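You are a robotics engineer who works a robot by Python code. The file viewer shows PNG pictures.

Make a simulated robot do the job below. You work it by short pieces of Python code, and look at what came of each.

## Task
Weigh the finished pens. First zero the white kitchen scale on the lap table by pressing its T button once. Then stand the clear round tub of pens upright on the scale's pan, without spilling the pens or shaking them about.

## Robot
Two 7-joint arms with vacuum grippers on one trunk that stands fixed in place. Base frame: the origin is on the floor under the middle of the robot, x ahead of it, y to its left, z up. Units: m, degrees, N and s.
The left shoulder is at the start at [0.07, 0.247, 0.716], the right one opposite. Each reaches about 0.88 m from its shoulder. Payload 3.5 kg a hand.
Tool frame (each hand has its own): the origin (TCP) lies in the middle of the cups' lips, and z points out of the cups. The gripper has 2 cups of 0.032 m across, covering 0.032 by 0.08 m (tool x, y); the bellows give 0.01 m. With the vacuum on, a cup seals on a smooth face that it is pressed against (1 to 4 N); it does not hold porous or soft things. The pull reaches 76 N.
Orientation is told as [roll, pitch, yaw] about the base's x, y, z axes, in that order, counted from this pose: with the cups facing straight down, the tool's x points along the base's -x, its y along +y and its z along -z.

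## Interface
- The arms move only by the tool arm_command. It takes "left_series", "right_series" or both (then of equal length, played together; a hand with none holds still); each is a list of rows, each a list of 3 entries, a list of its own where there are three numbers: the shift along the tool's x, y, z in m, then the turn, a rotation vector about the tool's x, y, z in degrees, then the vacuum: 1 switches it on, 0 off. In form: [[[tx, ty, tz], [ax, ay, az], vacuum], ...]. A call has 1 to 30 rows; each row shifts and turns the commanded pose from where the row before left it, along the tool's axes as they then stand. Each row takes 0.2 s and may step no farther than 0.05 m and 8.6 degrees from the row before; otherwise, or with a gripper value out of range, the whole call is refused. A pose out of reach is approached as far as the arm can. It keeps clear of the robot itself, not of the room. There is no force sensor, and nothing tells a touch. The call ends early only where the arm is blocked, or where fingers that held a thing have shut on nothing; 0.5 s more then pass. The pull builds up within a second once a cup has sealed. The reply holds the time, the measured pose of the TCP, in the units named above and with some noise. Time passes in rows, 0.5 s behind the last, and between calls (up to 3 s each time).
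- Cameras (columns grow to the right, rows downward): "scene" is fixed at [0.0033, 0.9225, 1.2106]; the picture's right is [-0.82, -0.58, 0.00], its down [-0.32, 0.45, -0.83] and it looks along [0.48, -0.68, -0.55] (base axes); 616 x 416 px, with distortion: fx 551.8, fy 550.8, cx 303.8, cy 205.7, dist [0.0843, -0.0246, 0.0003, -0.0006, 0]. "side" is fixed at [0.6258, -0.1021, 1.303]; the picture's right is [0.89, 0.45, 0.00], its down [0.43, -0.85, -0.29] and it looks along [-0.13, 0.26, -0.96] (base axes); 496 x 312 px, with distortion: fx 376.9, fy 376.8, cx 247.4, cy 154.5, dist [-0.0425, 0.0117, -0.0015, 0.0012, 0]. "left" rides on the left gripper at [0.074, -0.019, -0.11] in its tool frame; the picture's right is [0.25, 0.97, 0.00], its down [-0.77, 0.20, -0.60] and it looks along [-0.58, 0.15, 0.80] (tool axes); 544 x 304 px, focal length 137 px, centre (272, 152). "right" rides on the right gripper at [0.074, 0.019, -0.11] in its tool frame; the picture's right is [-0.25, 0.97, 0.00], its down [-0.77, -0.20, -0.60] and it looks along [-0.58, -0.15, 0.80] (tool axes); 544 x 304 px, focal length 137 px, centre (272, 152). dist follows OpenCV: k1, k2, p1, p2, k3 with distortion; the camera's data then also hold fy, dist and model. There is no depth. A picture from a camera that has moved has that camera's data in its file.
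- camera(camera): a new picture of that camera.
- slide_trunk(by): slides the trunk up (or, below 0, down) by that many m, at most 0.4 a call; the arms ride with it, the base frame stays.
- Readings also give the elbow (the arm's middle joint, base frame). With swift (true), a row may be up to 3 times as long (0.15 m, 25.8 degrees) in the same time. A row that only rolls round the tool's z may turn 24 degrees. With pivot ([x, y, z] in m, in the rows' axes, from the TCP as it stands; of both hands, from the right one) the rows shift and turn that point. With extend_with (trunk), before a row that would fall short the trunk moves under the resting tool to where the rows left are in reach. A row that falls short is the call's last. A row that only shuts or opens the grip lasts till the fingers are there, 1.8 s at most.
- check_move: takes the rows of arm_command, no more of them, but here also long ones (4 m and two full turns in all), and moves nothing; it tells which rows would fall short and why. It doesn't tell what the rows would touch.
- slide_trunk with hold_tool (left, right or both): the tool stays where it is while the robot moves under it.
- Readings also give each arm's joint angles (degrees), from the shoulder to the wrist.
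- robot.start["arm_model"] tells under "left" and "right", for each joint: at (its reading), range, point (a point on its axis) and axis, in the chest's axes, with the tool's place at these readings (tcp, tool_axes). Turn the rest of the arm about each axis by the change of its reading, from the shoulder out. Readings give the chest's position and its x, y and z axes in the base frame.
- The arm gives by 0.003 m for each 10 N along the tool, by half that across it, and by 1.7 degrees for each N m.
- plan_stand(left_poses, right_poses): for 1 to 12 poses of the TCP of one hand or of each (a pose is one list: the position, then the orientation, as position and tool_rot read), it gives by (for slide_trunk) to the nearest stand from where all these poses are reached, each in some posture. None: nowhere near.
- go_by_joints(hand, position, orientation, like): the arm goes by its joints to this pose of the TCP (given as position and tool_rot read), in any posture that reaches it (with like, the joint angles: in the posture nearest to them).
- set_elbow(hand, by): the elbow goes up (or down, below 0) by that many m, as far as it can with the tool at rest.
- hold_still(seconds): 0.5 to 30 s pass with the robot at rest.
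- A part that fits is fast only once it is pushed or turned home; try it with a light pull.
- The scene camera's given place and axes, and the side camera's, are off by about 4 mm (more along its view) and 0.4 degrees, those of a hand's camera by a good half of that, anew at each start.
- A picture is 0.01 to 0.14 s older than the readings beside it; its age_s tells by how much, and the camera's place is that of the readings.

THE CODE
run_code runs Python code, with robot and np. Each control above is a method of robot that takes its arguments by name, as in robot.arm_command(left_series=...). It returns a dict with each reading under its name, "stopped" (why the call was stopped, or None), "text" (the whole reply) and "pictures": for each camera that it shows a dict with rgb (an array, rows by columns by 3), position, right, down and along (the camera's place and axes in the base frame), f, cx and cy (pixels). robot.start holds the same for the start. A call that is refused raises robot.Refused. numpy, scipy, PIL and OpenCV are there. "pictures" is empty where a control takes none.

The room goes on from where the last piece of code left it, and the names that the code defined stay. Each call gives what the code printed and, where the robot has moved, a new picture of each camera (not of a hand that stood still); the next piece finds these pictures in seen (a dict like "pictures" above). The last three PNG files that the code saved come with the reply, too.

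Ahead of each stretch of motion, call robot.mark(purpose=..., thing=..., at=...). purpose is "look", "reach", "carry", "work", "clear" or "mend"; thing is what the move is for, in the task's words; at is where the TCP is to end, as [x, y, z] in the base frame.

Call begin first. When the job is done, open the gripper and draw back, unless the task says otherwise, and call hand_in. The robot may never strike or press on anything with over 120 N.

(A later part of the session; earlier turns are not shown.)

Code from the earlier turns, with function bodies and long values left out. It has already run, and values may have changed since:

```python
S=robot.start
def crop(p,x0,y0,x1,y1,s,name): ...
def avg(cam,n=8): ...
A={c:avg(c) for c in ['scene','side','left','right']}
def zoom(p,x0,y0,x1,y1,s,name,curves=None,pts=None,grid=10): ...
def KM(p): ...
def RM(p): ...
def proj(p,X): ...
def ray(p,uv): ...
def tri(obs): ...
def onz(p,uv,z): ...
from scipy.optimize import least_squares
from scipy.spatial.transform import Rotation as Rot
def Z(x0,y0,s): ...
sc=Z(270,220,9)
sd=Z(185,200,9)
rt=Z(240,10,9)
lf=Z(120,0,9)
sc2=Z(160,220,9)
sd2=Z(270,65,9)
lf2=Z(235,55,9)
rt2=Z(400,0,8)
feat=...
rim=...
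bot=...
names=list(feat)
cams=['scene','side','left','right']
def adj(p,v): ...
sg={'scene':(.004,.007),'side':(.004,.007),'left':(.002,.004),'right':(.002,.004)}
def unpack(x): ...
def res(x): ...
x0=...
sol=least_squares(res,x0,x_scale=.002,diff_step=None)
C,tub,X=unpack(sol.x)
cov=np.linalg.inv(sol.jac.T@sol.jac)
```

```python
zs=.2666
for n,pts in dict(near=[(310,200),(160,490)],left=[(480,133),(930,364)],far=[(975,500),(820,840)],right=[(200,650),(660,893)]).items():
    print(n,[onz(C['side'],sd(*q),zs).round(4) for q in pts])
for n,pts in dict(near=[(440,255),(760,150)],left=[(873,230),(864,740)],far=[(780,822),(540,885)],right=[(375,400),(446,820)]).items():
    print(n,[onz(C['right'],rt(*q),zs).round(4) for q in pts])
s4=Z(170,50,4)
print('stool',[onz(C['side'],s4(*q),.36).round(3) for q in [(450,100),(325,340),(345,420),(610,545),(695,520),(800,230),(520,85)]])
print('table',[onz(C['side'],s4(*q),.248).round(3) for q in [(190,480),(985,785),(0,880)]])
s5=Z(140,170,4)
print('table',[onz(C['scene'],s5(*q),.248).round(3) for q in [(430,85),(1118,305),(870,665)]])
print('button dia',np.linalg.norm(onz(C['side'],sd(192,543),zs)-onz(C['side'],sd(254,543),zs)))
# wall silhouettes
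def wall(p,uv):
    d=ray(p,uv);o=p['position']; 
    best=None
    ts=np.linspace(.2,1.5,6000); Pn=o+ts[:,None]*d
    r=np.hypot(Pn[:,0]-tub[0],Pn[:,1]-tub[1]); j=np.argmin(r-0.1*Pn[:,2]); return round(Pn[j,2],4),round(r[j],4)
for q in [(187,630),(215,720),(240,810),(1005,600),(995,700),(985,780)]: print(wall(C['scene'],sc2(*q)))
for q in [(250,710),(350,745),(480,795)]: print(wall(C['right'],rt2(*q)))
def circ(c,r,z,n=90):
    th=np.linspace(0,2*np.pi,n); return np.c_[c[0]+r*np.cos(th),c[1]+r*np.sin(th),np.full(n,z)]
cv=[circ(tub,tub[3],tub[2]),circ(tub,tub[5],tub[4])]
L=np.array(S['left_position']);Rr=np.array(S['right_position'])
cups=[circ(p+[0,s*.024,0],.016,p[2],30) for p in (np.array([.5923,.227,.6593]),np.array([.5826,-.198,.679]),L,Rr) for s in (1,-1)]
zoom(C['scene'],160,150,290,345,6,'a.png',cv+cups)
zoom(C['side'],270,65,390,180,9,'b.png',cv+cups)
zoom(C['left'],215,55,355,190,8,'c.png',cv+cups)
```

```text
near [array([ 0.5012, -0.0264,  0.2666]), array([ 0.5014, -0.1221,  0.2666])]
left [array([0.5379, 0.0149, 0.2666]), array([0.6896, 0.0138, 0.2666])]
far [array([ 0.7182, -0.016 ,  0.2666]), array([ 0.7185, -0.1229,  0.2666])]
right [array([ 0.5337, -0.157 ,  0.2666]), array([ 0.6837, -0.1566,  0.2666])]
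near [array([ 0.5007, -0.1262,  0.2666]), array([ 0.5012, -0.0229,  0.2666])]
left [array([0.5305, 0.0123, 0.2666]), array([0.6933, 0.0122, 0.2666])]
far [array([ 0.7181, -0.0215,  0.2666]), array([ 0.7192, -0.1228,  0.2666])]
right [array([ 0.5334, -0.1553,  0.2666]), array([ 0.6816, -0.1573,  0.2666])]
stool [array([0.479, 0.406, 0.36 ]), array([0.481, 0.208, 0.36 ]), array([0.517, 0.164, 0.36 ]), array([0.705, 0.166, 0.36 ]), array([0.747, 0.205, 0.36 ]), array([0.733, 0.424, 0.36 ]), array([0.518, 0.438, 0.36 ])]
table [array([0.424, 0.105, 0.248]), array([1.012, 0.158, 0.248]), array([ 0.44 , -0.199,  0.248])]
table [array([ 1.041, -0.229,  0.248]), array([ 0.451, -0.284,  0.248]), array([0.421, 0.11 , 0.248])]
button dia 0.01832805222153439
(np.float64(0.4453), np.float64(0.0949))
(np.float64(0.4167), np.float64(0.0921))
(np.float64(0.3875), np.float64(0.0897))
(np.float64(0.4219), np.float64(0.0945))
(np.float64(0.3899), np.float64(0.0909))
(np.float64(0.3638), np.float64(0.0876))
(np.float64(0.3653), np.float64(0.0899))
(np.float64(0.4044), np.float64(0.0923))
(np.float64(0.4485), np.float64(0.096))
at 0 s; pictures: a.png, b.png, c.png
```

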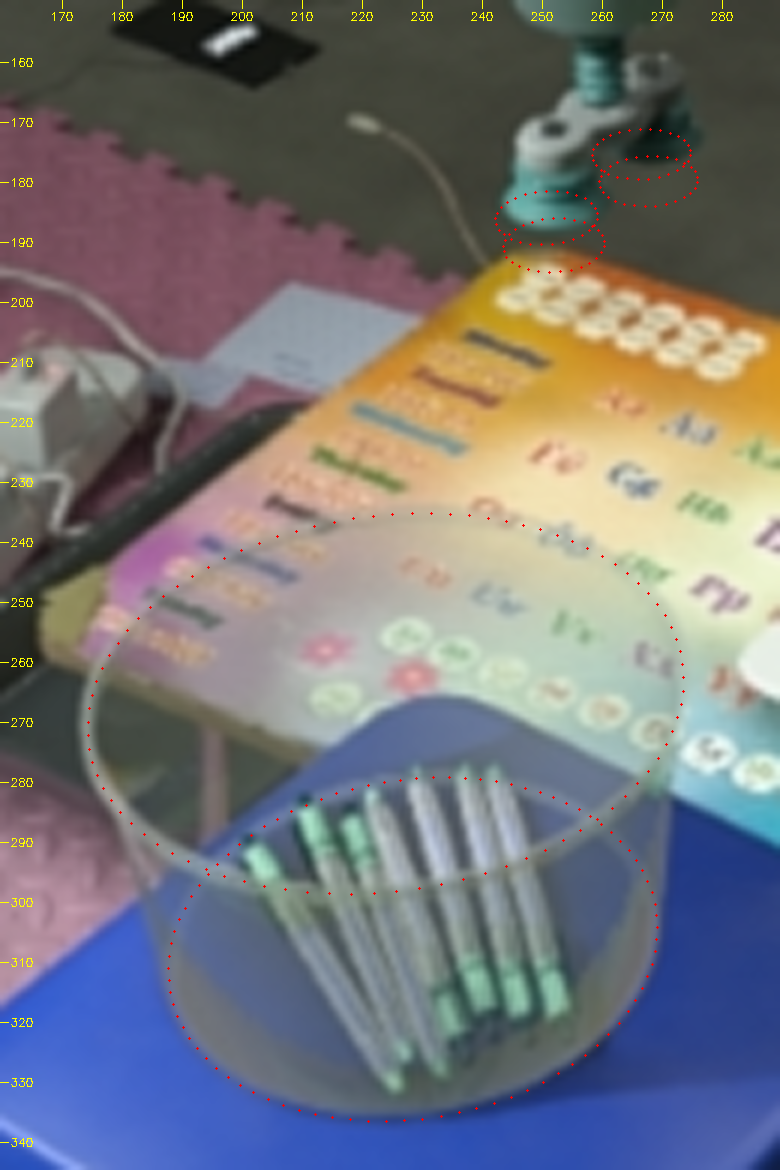

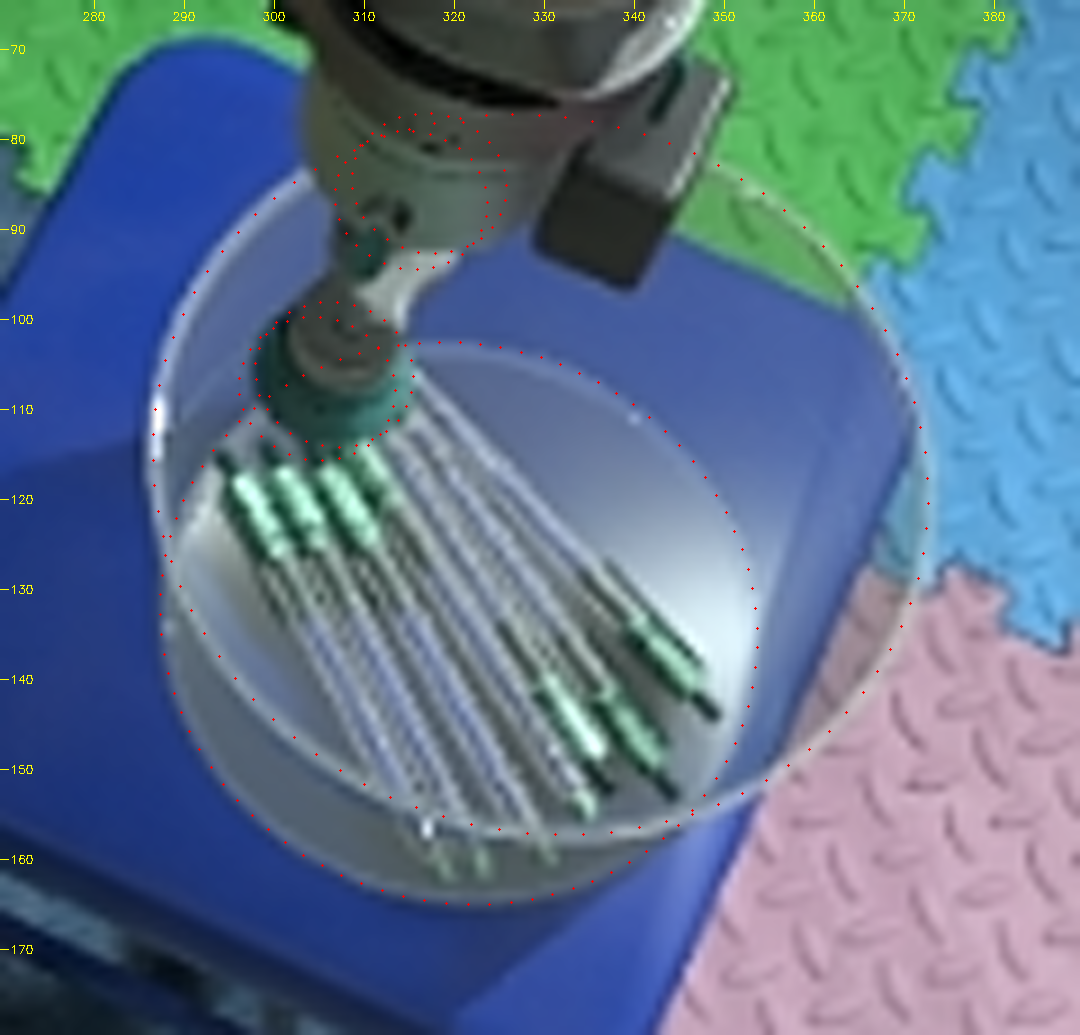

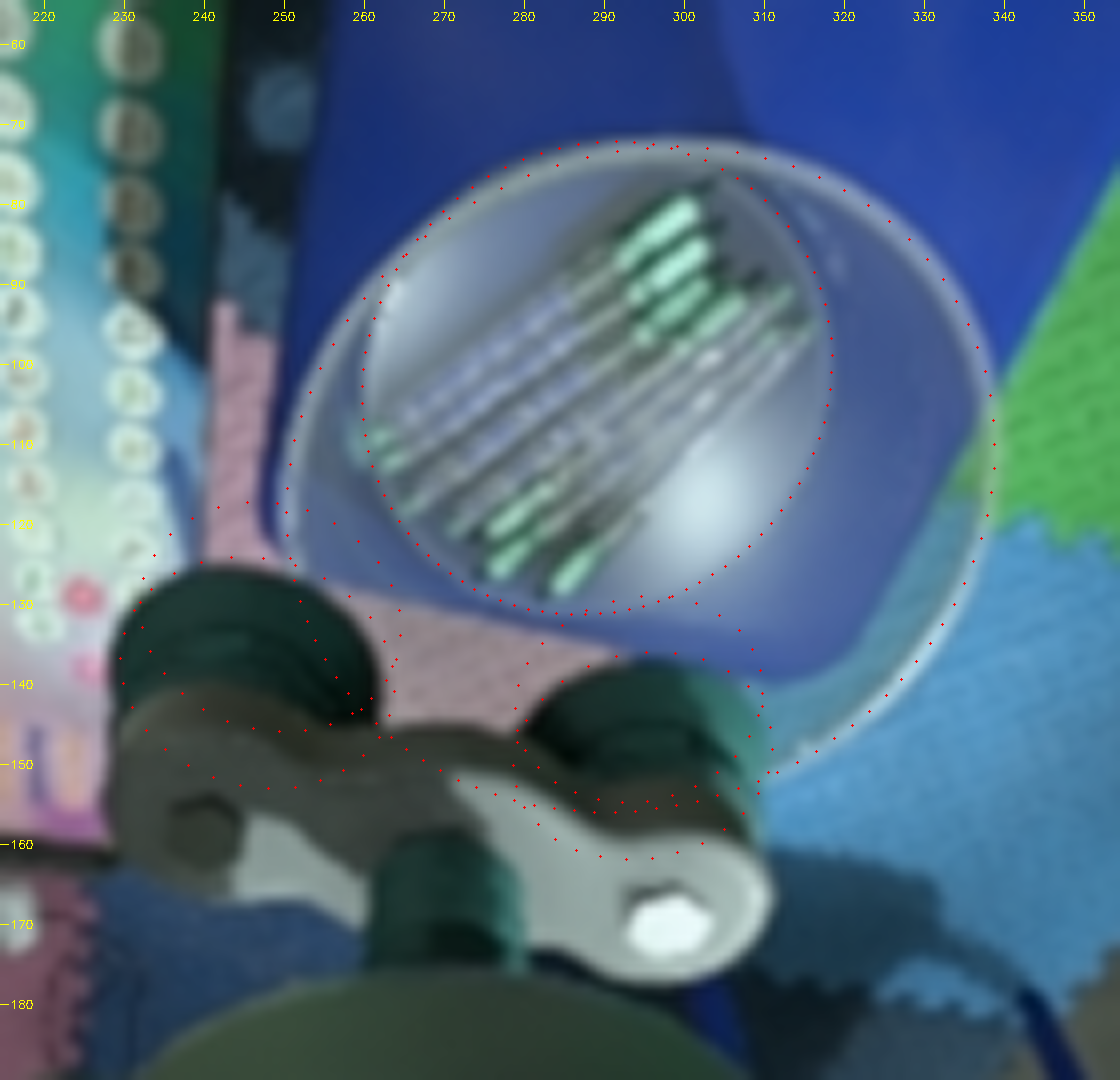

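```python
cups=[circ(p+[0,s*.024,0],.016,p[2],30) for p in (L,Rr) for s in (1,-1)]
zoom(A['scene'],230,145,290,200,16,'a.png',cups)
zoom(A['scene'],345,60,405,115,16,'b.png',cups)
zoom(A['side'],160,265,230,312,16,'c.png',cups)
for h in ['left','right']:
    p=A[h]; print(p['position'])
```

```text
[0.5197 0.2079 0.7781]
[ 0.5109 -0.178   0.7997]
at 0 s; pictures: a.png, b.png, c.png
```

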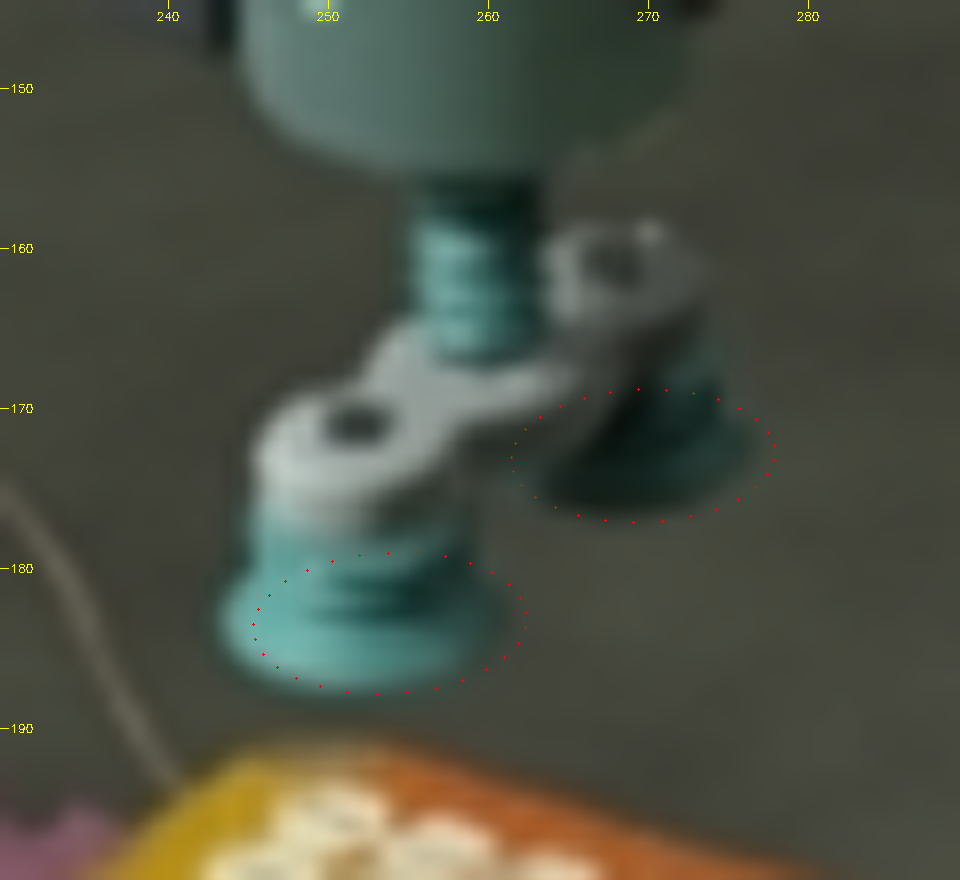

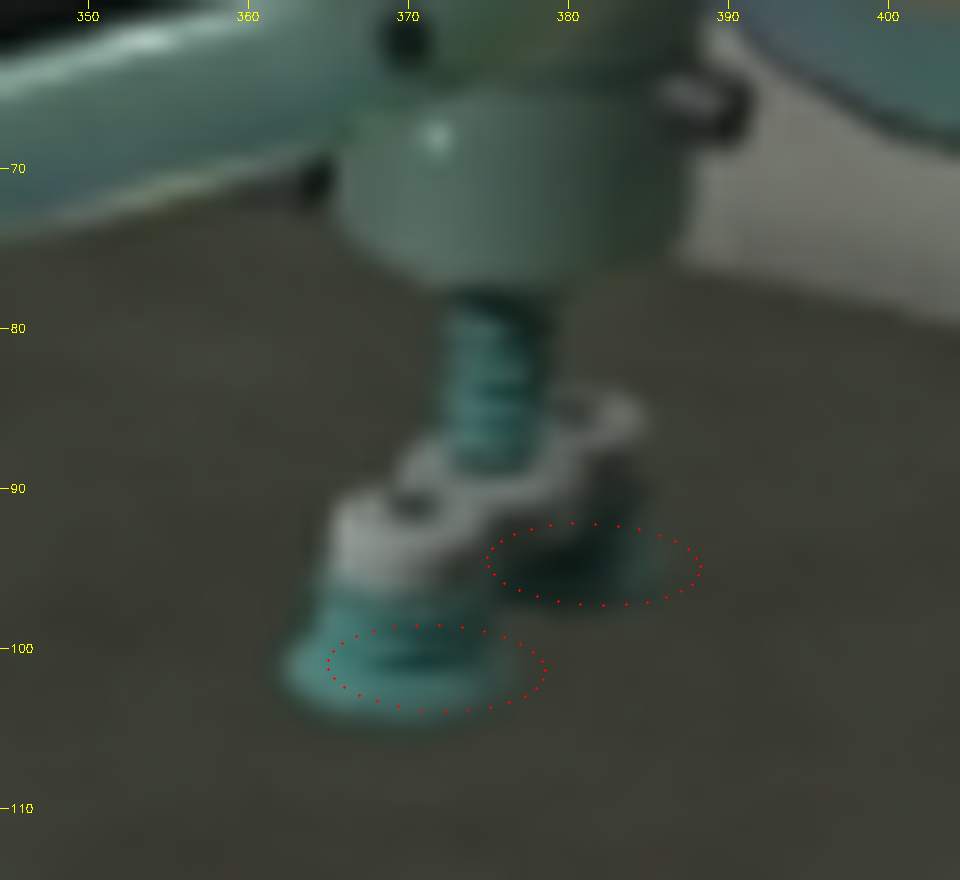

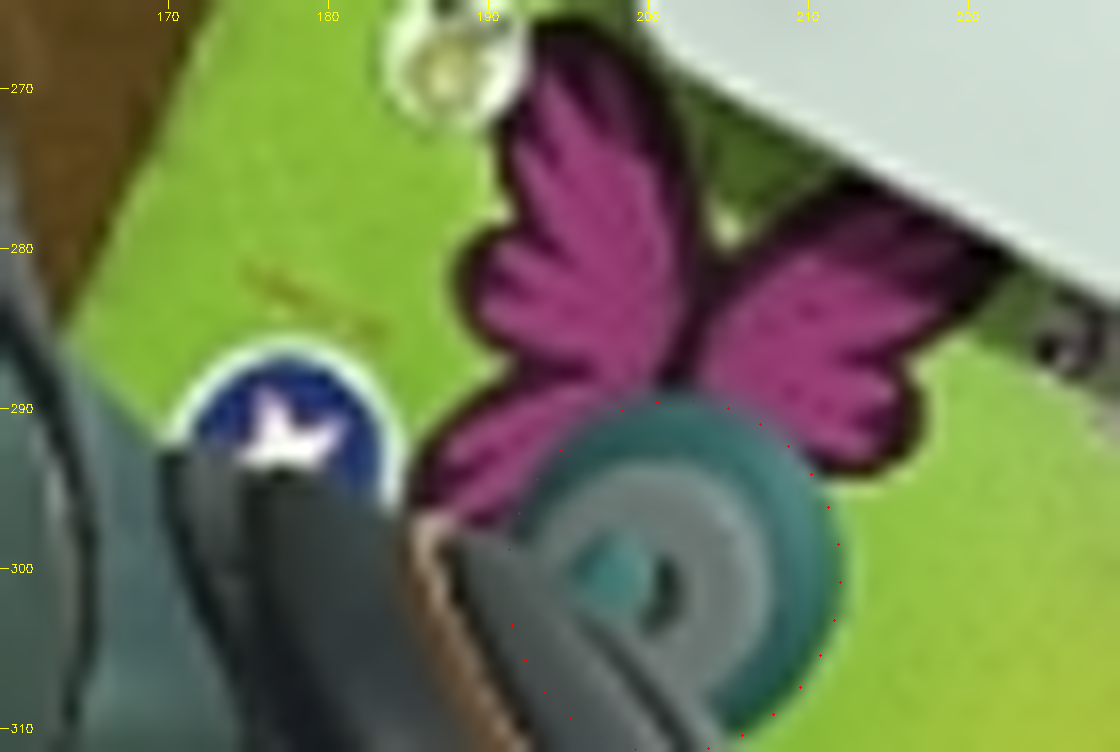

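```python
L0=np.array([.5940,.2271,.6686]);R0=np.array([.5840,-.1982,.6893])
ties=[('scene',L0+[0,.024,0],Z(230,145,16)(360,622)),('scene',L0-[0,.024,0],Z(230,145,16)(625,448)),
('scene',R0+[0,.024,0],Z(345,60,16)(398,668)),('scene',R0-[0,.024,0],Z(345,60,16)(558,564)),
('side',R0+[0,.024,0],Z(160,265,16)(677,566)),('side',L0-[0,.024,0],sd2(335,372))]
def res2(x):
    C,t,X=unpack(x)
    return np.r_[res(x),np.ravel([(proj(C[c],Xw)[0]-uv)/.4 for c,Xw,uv in ties])]
sol=least_squares(res2,x0,x_scale=.002)
C,tub,X=unpack(sol.x)
print(sol.cost,len(sol.fun)); print(sol.x[:24].reshape(4,6).round(4)); print('tub',tub.round(4)); print(sol.fun[-12:].round(1))
for k,Xk in zip(names,X): print(k,Xk.round(4))
cov=np.linalg.inv(sol.jac.T@sol.jac); print(np.sqrt(np.diag(cov))[24:33].round(4))
for q in [(187,630),(215,720),(240,810),(1005,600),(995,700),(985,780)]: print(wall(C['scene'],sc2(*q)))
for q in [(250,710),(350,745),(480,795)]: print(wall(C['right'],rt2(*q)))
zs=X[1][2]
for n,pts in dict(near=[(310,200),(160,490)],left=[(480,133),(930,364)],far=[(975,500),(820,840)],right=[(200,650),(660,893)]).items():
    print(n,[onz(C['side'],sd(*q),zs).round(4) for q in pts])
```

```text
70.53998343781393 271
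[[-0.0056  0.0013  0.0045  0.0017  0.0007 -0.0006]
 [-0.0015  0.0027 -0.0004 -0.0046 -0.0035 -0.0001]
 [ 0.0021  0.0022 -0.0014  0.0028 -0.0007 -0.0025]
 [-0.0008 -0.0013 -0.0042 -0.0033 -0.0029  0.0013]]
tub [0.6441 0.2959 0.4765 0.1018 0.3587 0.0882]
[ 0.5  0.1 -1.5  1.2 -0.  -0.1 -0.4 -0.1 -0.6  0.3 -0.3 -0. ]
T [ 0.5258 -0.1276  0.2602]
d1 [ 0.514  -0.1013  0.2601]
d2 [ 0.5367 -0.1017  0.2602]
d3 [ 0.5374 -0.0425  0.26  ]
d4 [ 0.514  -0.0422  0.26  ]
spot [ 0.5991 -0.0245  0.26  ]
logo [ 0.7024 -0.0711  0.26  ]
c1 [0.5345 0.0352 0.2413]
c2 [0.5636 0.0358 0.2415]
c3 [0.5912 0.0385 0.2414]
c4 [0.6213 0.0404 0.2414]
c5 [0.6496 0.0427 0.2414]
c6 [0.6768 0.0453 0.2415]
c7 [0.7038 0.0477 0.2415]
e1 [ 0.4779 -0.1189  0.2415]
e2 [ 0.4714 -0.0607  0.2416]
pen1 [0.7079 0.3063 0.3696]
[0.0008 0.0008 0.001  0.0003 0.0014 0.0004 0.001  0.0013 0.0019]
(np.float64(0.4392), np.float64(0.0954))
(np.float64(0.4103), np.float64(0.0925))
(np.float64(0.381), np.float64(0.0901))
(np.float64(0.4166), np.float64(0.0949))
(np.float64(0.3846), np.float64(0.0915))
(np.float64(0.3582), np.float64(0.0882))
(np.float64(0.3593), np.float64(0.0906))
(np.float64(0.3987), np.float64(0.093))
(np.float64(0.4432), np.float64(0.0967))
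near [array([ 0.5013, -0.0262,  0.2601]), array([ 0.5016, -0.1227,  0.2601])]
left [array([0.5383, 0.0154, 0.2601]), array([0.6911, 0.0144, 0.2601])]
far [array([ 0.72  , -0.0157,  0.2601]), array([ 0.7203, -0.1234,  0.2601])]
right [array([ 0.5341, -0.1578,  0.2601]), array([ 0.6852, -0.1574,  0.2601])]
at 0 s; pictures: none, as the robot has not moved
```

```python
from scipy.spatial.transform import Slerp
RZ=np.diag([-1.,1,-1])
def Rof(rpy): return Rot.from_euler('xyz',rpy,degrees=True).as_matrix()@RZ
def rpyof(R): return Rot.from_matrix(R@RZ).as_euler('xyz',degrees=True)
def rows_from(p,R,poses,vac):
    out=[]
    for i,(q,Q) in enumerate(poses):
        v=vac[i] if hasattr(vac,'__len__') else vac
        out.append([[float(a) for a in R.T@(q-p)],[float(a) for a in Rot.from_matrix(R.T@Q).as_rotvec(degrees=True)],int(v)]); p,R=q,Q
    return out
def ease(n): 
    t=np.arange(1,n+1)/n; return .5-.5*np.cos(np.pi*t)
def bez(P,s):
    P=[np.array(a,float) for a in P]
    while len(P)>1: P=[(1-s)*a+s*b for a,b in zip(P[:-1],P[1:])]
    return P[0]
def path(P,Ra,Rb,n):
    sl=Slerp([0,1],Rot.from_matrix([Ra,Rb]))
    return [(bez(P,s),sl(min(s,1)).as_matrix()) for s in ease(n)]
def stat(rows): return max(np.linalg.norm(r[0]) for r in rows),max(np.linalg.norm(r[1]) for r in rows)
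Tb=X[0].copy()
Rp=Rof([35,0,-50]); lip=np.array([0,-.039,0])
p_touch=Tb-Rp@lip
p_pre=p_touch-Rp[:,2]*.03
Rg=Rof([95.6,0,-45]); u=np.array([np.cos(np.pi/4),np.sin(np.pi/4),0])
p_g=np.array([tub[0],tub[1],.424])-u*.0947
Rpl=Rof([95.6,0,-62]); u2=np.array([np.cos(np.radians(28)),np.sin(np.radians(28)),0])
p_pl=np.array([.632,-.0713,.424-.3587+.260])-u2*.0947
print(Rp.round(2),Rg.round(2),p_pre,p_g,p_pl)
seq=[(p_pre,Rp),(p_touch,Rp),(p_pre,Rp),(p_g-u*.04,Rg),(p_g,Rg),(p_g+[0,0,.04],Rg),(p_pl+[0,0,.13],Rpl),(p_pl,Rpl),(p_pl-u2*.05+[0,0,.05],Rpl)]
r=robot.check_move(right_series=rows_from(R0,Rof([0,0,0]),seq,0)); print(r['text'])
print('base button',tri([(C['scene'],(453,395)),(C['side'],(150,118))]), tri([(C['scene'],(504,308)),(C['side'],(93.5,210))]))
zb=tri([(C['scene'],(504,308)),(C['side'],(93.5,210))])[0][2]
print([onz(C['side'],q,zb).round(3) for q in [(168,125),(163,172),(130,215),(90,236)]])
```

```text
[[-0.64  0.63  0.44]
 [ 0.77  0.53  0.37]
 [ 0.    0.57 -0.82]] [[-0.71 -0.07  0.7 ]
 [ 0.71 -0.07  0.7 ]
 [-0.    1.    0.1 ]] [ 0.53704846 -0.11814636  0.30717473] [0.57717535 0.22890027 0.424     ] [ 0.54838486 -0.11575896  0.3253    ]
every row is in reach
base button (array([0.17366543, 0.15138185, 0.26184272]), [array([-0.2,  0. ]), array([-0.1, -0. ])]) (array([ 0.17264325, -0.15708485,  0.2600394 ]), [array([-0.4,  0.1]), array([-0.3, -0. ])])
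[array([0.233, 0.157, 0.26 ]), array([0.292, 0.026, 0.26 ]), array([ 0.272, -0.122,  0.26 ]), array([ 0.204, -0.221,  0.26 ])]
at 0 s; pictures: scene, side
```

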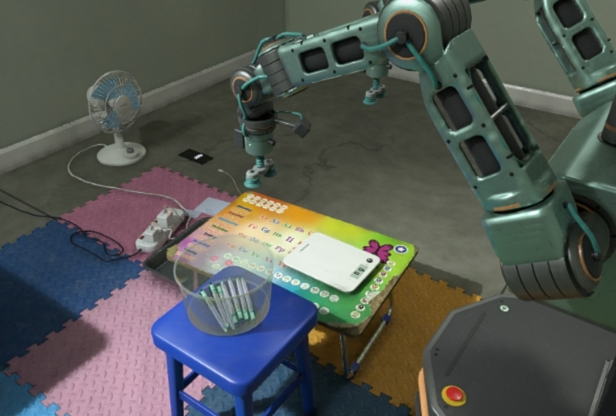

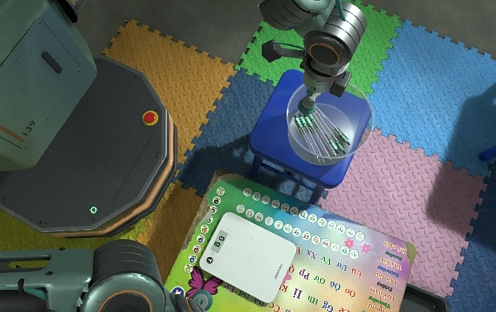

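```python
cmd={'right':(R0.copy(),Rof([0,0,0])),'left':(L0.copy(),Rof([0,0,0]))}
def go(hand,poses,vac):
    rows=rows_from(*cmd[hand],poses,vac)
    r=robot.arm_command(**{hand+'_series':rows})
    print(stat(rows),r['stopped']); print(r['text'])
    cmd[hand]=(np.array(poses[-1][0]),poses[-1][1])
    print('aim',cmd[hand][0].round(4),rpyof(cmd[hand][1]).round(1))
    return r
poses=path([R0,(R0+p_pre)/2+[-.02,-.01,0],p_pre-Rp[:,2]*.05,p_pre],Rof([0,0,0]),Rp,15)
robot.mark(purpose='reach',thing="scale's T button",at=p_pre.tolist())
r=go('right',poses,0)
B={c:avg(c,5) for c in ['scene','side','right']}
def cupc(p,R):
    th=np.linspace(0,2*np.pi,30)
    return [p+(R@np.c_[.016*np.cos(th),s*.024+.016*np.sin(th),0*th].T).T for s in (1,-1)]
def fix(c,p): return adj(p,sol.x[6*cams.index(c):6*cams.index(c)+6])
cv=cupc(*cmd['right'])+[circ(Tb,.009,Tb[2],24)]
zoom(B['right'],170,50,330,190,7,'a.png',cv)
zoom(fix('scene',B['scene']),330,200,420,290,11,'b.png',cv)
```

```text
(np.float64(0.047566795924040964), np.float64(6.311463942022993)) None
time_s: 4.0
left_position: [0.5948, 0.2271, 0.6687]
left_tool_rot: [0.1, 0.0, 0.0]
left_joint angles: [146.5, -0.3, 3.4, 88.0, 3.1, -58.6, 0.4]
left_elbow: [0.2916, 0.2406, 0.9977]
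right_position: [0.5357, -0.1165, 0.3063]
right_tool_rot: [35.0, -0.1, -50.0]
right_joint angles: [89.9, 30.2, 45.8, 105.2, 13.4, 26.3, 19.9]
right_elbow: [0.3925, -0.4061, 0.692]
right joints allow a turn about the tool's z of: [170.0, -230.0]
trunk travel left (down, up): [-0.212, 0.628]
chest position: [0.0014, 0.001, 0.7264]
chest axes: [[1.0, 0.0, -0.0002], [0.0, 1.0, 0.0], [0.0002, 0.0, 1.0]]
aim [ 0.537  -0.1181  0.3072] [ 35.   0. -50.]
at 4 s; pictures: scene, right, side, a.png, b.png
```

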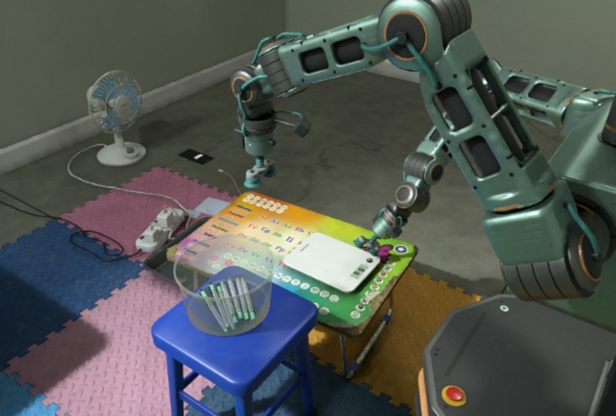

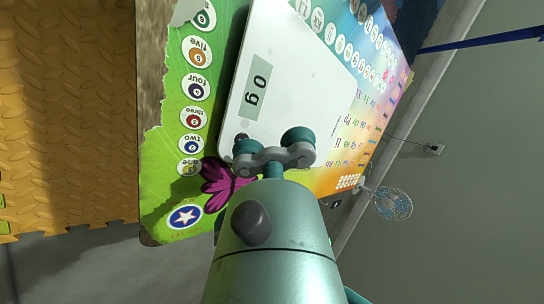

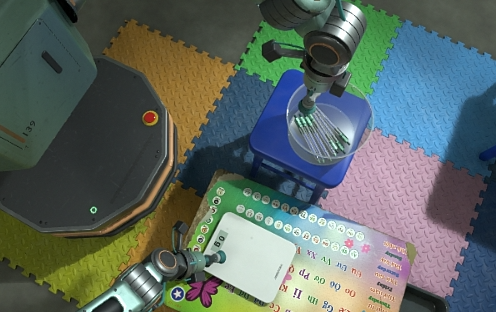

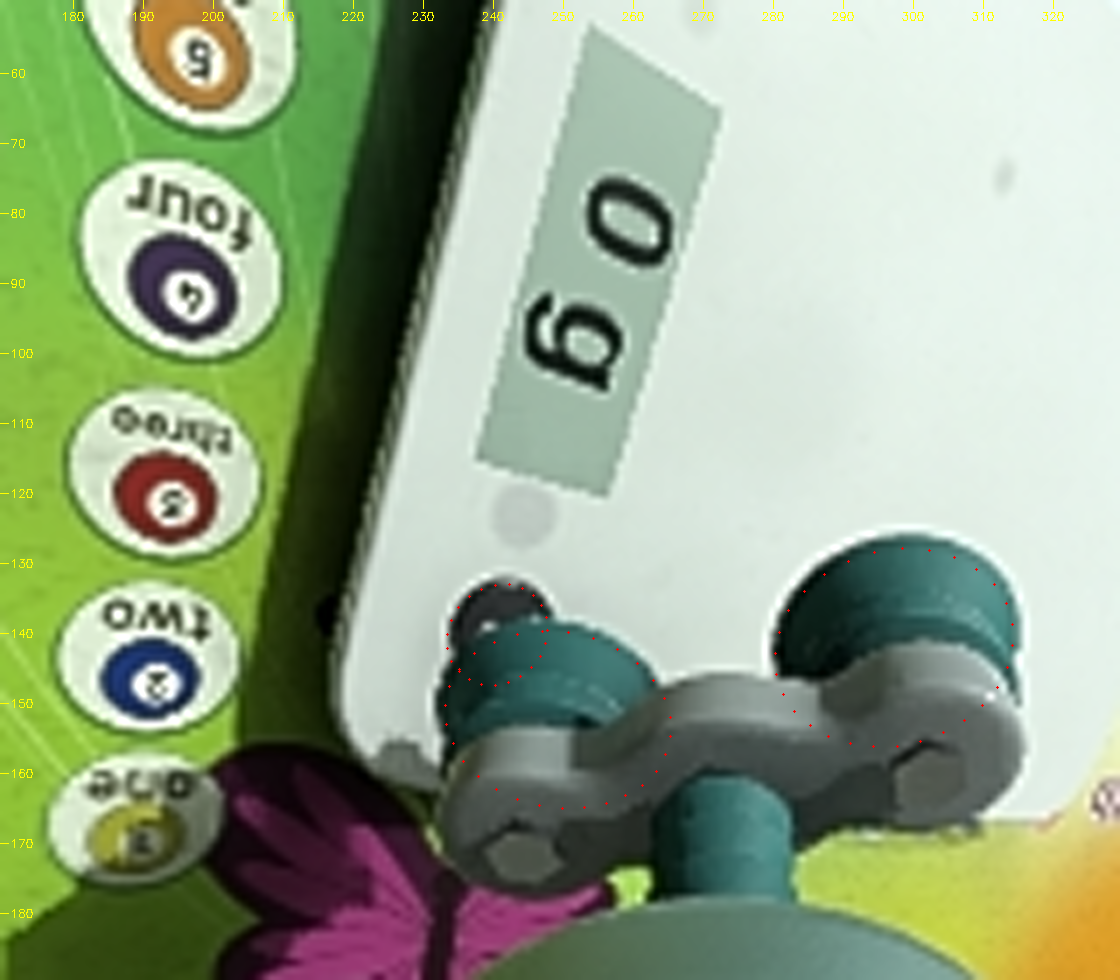

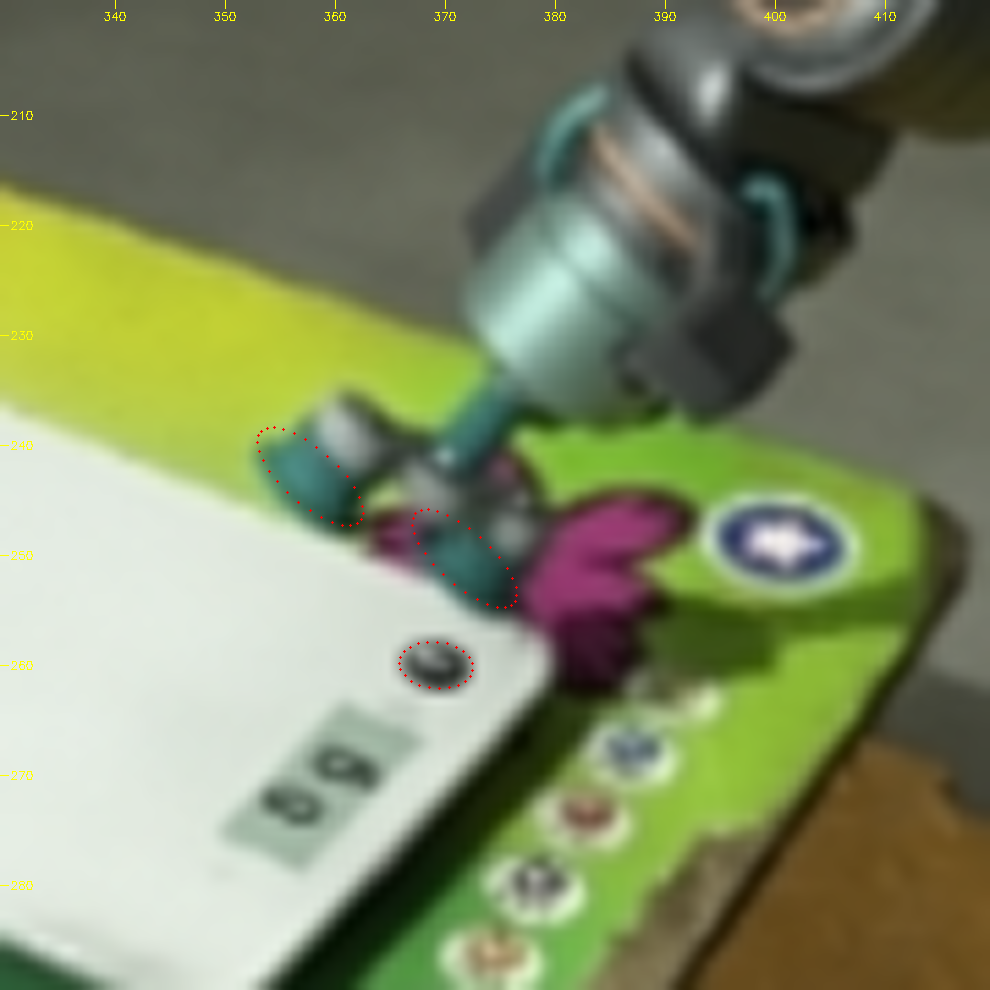

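```python
zb_=Z(170,50,7)
close={'d1':zb_(475,458),'d2':zb_(607,499),'d3':zb_(724,110),'d4':zb_(590,24),'spot':zb_(1004,175),'e1':zb_(163,473)}
def mount(c,p,v):
    # carry the start adjustment v (base axes at start) over to a new picture of a hand camera
    Mx=RM(p).T@RM(A[c]); return adj(p,np.r_[Mx@v[:3],Mx@v[3:]])
def toolpose(c,p):
    Mx=Rot.from_matrix(RM(p).T@RM(A[c])).as_matrix(); p0={'right':R0,'left':L0}[c]
    return p['position']+Mx@(p0-A[c]['position']),Mx@RZ
print(toolpose('right',B['right'])[0],B['right']['position'])
pm=np.array([.5362,-.1172,.3066])
zs_=Z(330,200,11)
def res3(x):
    C,t,Xx=unpack(x); pc=mount('right',B['right'],x[18:24])
    e=[(proj(pc,Xx[names.index(k)])[0]-uv)/.6 for k,uv in close.items()]
    return np.r_[res2(x),np.ravel(e)]
print(res3(sol.x)[-12:].round(1))
sol3=least_squares(res3,sol.x,x_scale=.002)
C3,tub3,X3=unpack(sol3.x)
print(sol3.cost); print(sol3.x[:24].reshape(4,6).round(4)); print('tub',tub3.round(4)); print(sol3.fun[-12:].round(1)); print(X3[:8].round(4))
pc=mount('right',B['right'],sol3.x[18:24])
print('dot',onz(pc,zb_(523,516),X3[1][2]))
zoom(pc,215,105,325,185,10,'a.png',cupc(*toolpose('right',B['right']))+[circ(X3[0],.009,X3[0][2],24)])
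zoom(fix('side',B['side']),170,225,250,290,12,'b.png',cupc(*toolpose('right',B['right']))+[circ(X3[0],.009,X3[0][2],24)])
```

```text
[ 0.53556179 -0.116255    0.30525175] [ 0.4526 -0.0901  0.4071]
[ 1.1  3.9 -0.6  3.1 -1.2  7.  -0.1  7.5 -1.1  4.8  3.1  6.9]
77.33929405494439
[[-0.0057  0.0008  0.0032  0.0018 -0.001  -0.0008]
 [-0.0013  0.0001 -0.0017 -0.0002 -0.0031 -0.    ]
 [ 0.002   0.0027 -0.0007  0.0038 -0.0008 -0.002 ]
 [ 0.0018 -0.0009 -0.0044 -0.      0.001   0.0035]]
tub [0.6439 0.2966 0.4778 0.1017 0.3608 0.0883]
[ 0.3 -0.5 -0.5 -0.6 -0.5  0.5 -0.1  0.2  0.1  0.3  0.4  1.2]
[[ 0.5259 -0.1257  0.2621]
 [ 0.5142 -0.0996  0.262 ]
 [ 0.537  -0.0999  0.2623]
 [ 0.5374 -0.0405  0.2622]
 [ 0.5141 -0.0404  0.262 ]
 [ 0.5989 -0.0227  0.2621]
 [ 0.7019 -0.0692  0.2621]
 [ 0.5344  0.0368  0.2434]]
dot [ 0.52409021 -0.10645859  0.26201962]
at 4 s; pictures: a.png, b.png
```

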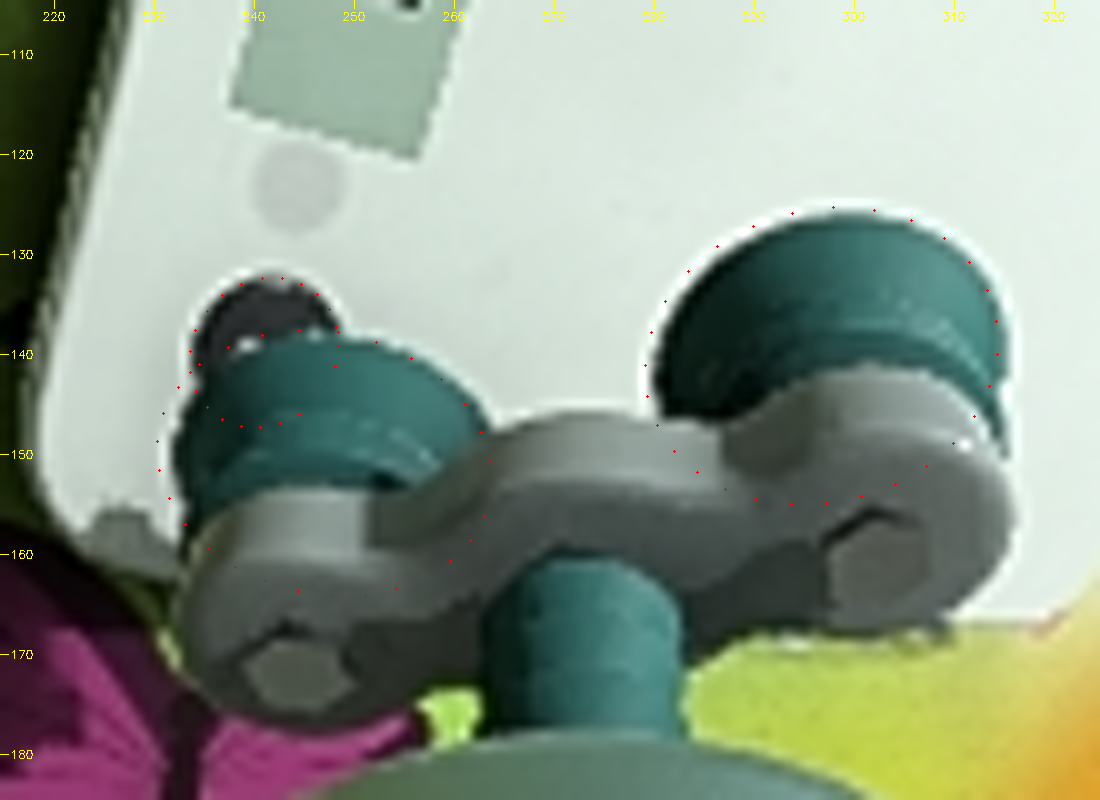

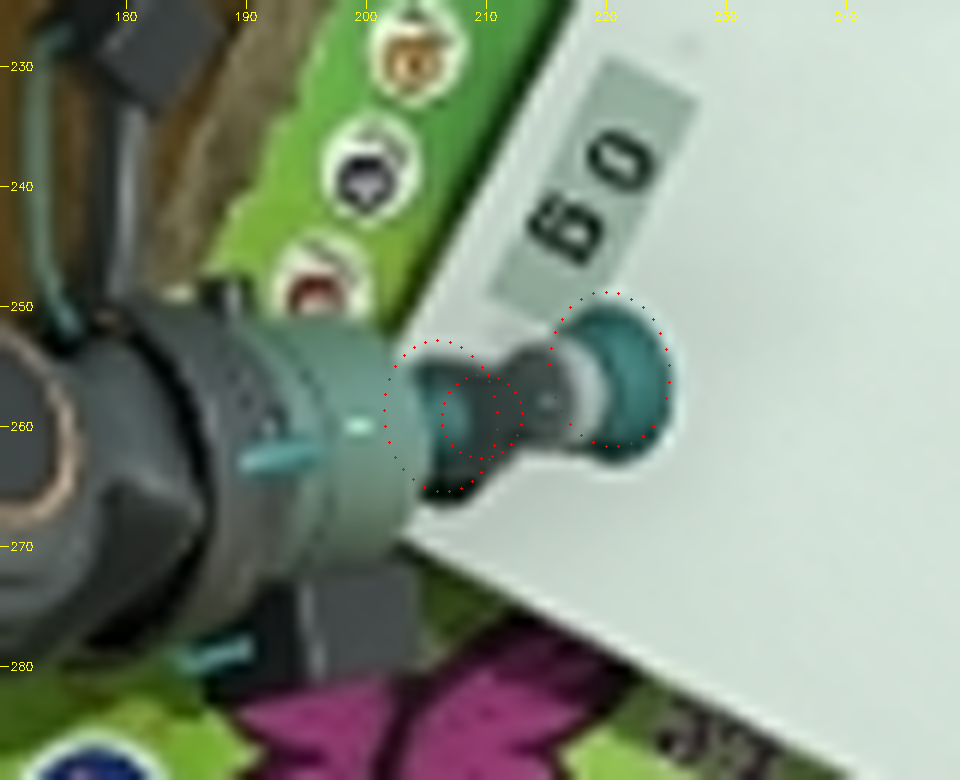

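```python
p0,_=cmd['right']
p1=p0+Rp[:,2]*.034+[.002,.0012,0]
poses=[(p0+Rp[:,2]*d+np.array([.002,.0012,0])*min(1,d/.02),Rp) for d in (.006,.015,.022,.027,.031,.034)]
robot.mark(purpose='work',thing="scale's T button",at=p1.tolist())
r=go('right',poses,0)
B2={c:avg(c,5) for c in ['scene','side','right']}
zoom(B2['right'],170,50,330,190,7,'a.png')
zoom(fix('scene',B2['scene']),330,200,420,290,11,'b.png',cupc(*cmd['right']))
```

```text
(np.float64(0.009633446078647686), np.float64(2.4413389989591213e-14)) None
time_s: 5.6
left_position: [0.5946, 0.2272, 0.6688]
left_tool_rot: [0.1, 0.0, 0.0]
left_joint angles: [146.5, -0.3, 3.4, 88.0, 3.0, -58.5, 0.4]
left_elbow: [0.2916, 0.2406, 0.9977]
right_position: [0.5547, -0.1035, 0.2791]
right_tool_rot: [35.0, -0.2, -50.0]
right_joint angles: [86.3, 26.2, 46.0, 98.0, 11.8, 24.1, 19.6]
right_elbow: [0.3977, -0.3849, 0.6727]
right joints allow a turn about the tool's z of: [200.0, -240.0]
trunk travel left (down, up): [-0.212, 0.628]
chest position: [0.0012, 0.001, 0.7264]
chest axes: [[1.0, 0.0001, 0.0001], [-0.0001, 1.0, -0.0001], [-0.0001, 0.0001, 1.0]]
aim [ 0.554  -0.1044  0.2793] [ 35.   0. -50.]
at 6 s; pictures: scene, right, side, a.png, b.png
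```

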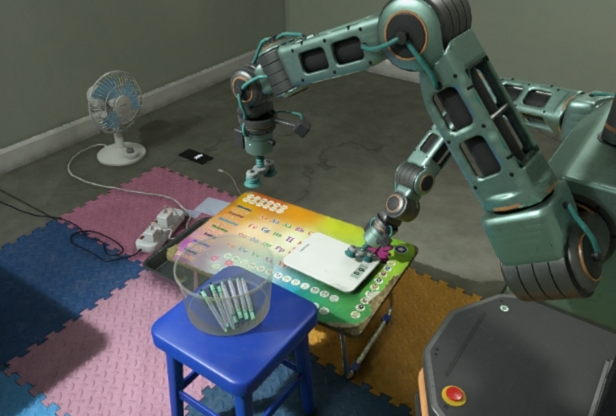

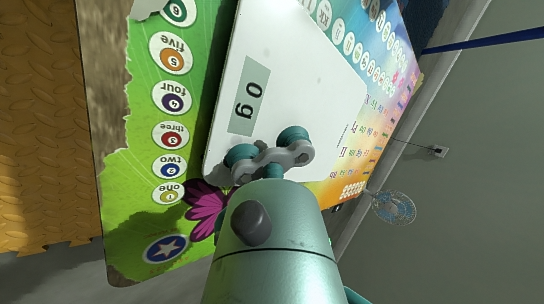

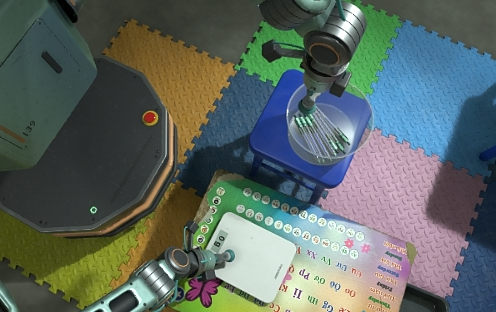

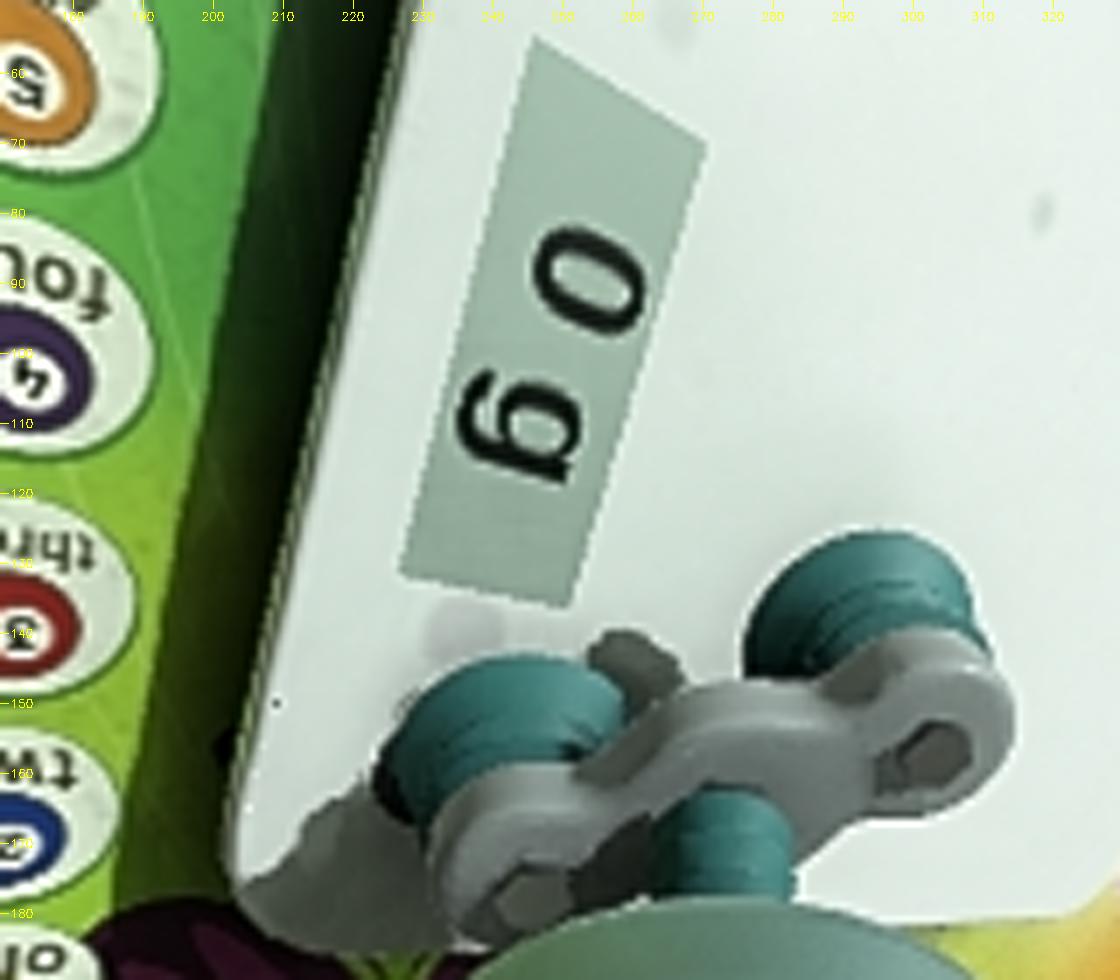

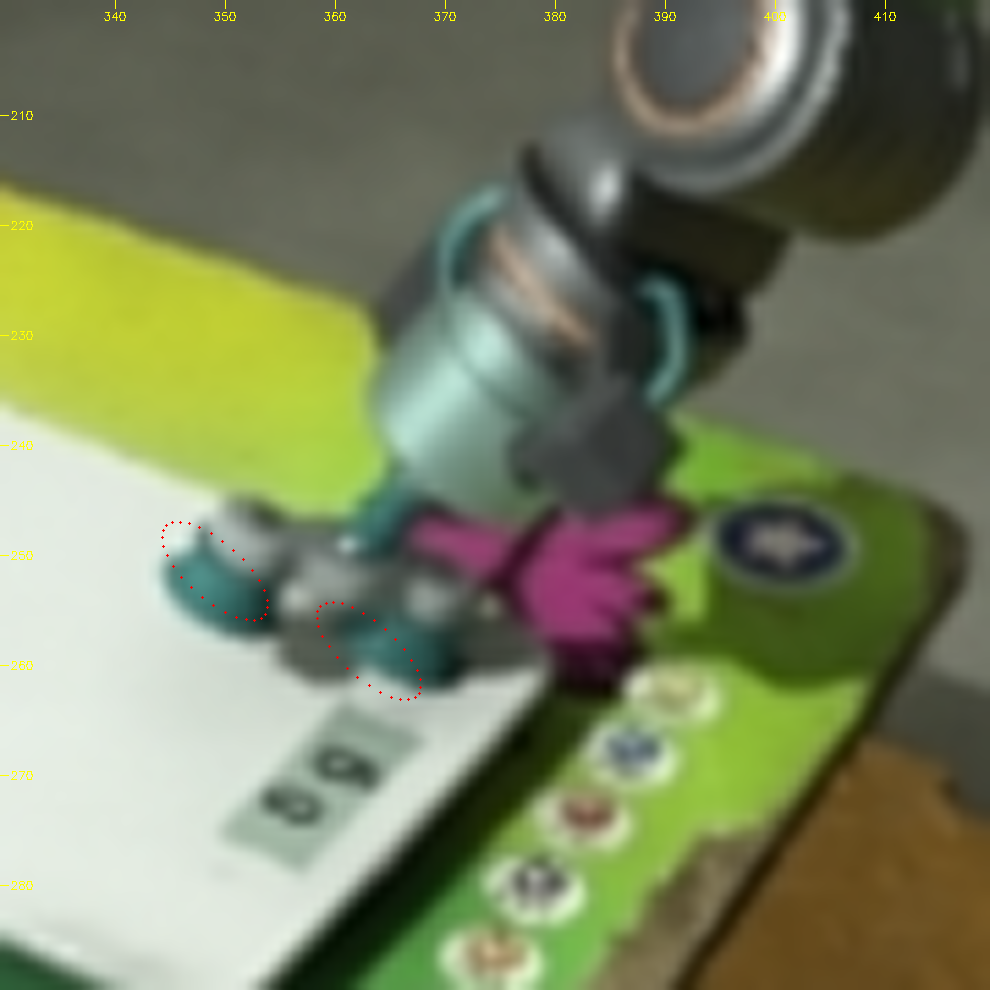

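```python
# right camera in tool frame
ct=dict(A['right']); 
ct['position']=RZ.T@(A['right']['position']-R0)
for k in ['right','down','along']: ct[k]=RZ.T@A['right'][k]
th=np.linspace(0,2*np.pi,361)
def cup_t(s,q):
    Rq=Rot.from_rotvec([q[0],q[1],0]).as_matrix()
    return (Rq@np.c_[.016*np.cos(th),s*.024+.016*np.sin(th),0*th].T).T+[q[3],q[4],q[2]]
def cres(cam,q,lo,up):
    e=[]
    for s,pts in ((-1,lo),(1,up)):
        uv=proj(cam,cup_t(s,q))
        for w in pts:
            j=min(np.argmin(((uv-w)**2).sum(1)),359); tg=uv[j+1]-uv[j]; tg/=np.linalg.norm(tg); d=w-uv[j]; e.append(tg[0]*d[1]-tg[1]*d[0])
    return np.array(e)
za=Z(215,105,10)
lo0=[za(*q) for q in [(174,460),(200,395),(270,348),(345,335),(430,360),(485,420)]]; up0=[za(*q) for q in [(654,380),(680,300),(750,240),(850,213),(940,238),(1000,310)]]
s0=least_squares(lambda v:np.r_[cres(adj(ct,v),np.zeros(5),lo0,up0)/.3,v[:3]/.002,v[3:]/.004],np.zeros(6),x_scale=.002); ct2=adj(ct,s0.x); print(s0.x.round(4),s0.fun.round(1))
def barfit(lo,up):
    s1=least_squares(lambda q:np.r_[cres(ct2,q,lo,up)/.3,q[3]/.0005,q[4]/.0005],np.zeros(5),x_scale=[.1,.1,.002,.002,.002]); 
    print('tilt',np.degrees(s1.x[:2]).round(1),'z,x,y',s1.x[2:].round(4),s1.fun.round(1)); return s1.x
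q=barfit([zb_(*q) for q in [(388,760),(420,700),(470,665),(530,655),(590,672),(622,710)]],[zb_(*q) for q in [(745,650),(770,590),(820,548),(880,530),(935,548),(968,600)]])
pt,Rt=toolpose('right',B2['right']); print(pt)
for pp in (pt,cmd['right'][0]):
    w=pp+cup_t(-1,q)@Rt.T; print('lowest lip',w[np.argmin(w[:,2])])
pc=mount('right',B2['right'],sol3.x[18:24])
zoom(pc,200,115,280,190,14,'a.png',[circ(X3[0],.009,X3[0][2],24),X3[1:3],circ([.5241,-.1065],.005,.262,16)])
zoom(pc,200,115,280,190,14,'b.png')
```

```text
[ 0.     -0.0015  0.0027 -0.0005  0.0008  0.001 ] [-1.2  1.   1.2 -0.8 -1.4  0.8 -0.7 -0.1  0.4 -0.4  0.1 -0.6  0.  -0.7
  1.4 -0.1  0.2  0.2]
tilt [ 18.4 -17.5] z,x,y [-0.008   0.0012 -0.0027] [-0.8  0.3 -0.  -0.5 -1.2  1.9 -2.5 -0.1  1.7 -0.5 -1.3  0.8  2.3 -5.3]
[ 0.55338848 -0.10385174  0.27776869]
lowest lip [ 0.51465675 -0.11877865  0.26951143]
lowest lip [ 0.51525582 -0.11933787  0.2710663 ]
at 6 s; pictures: a.png, b.png
```

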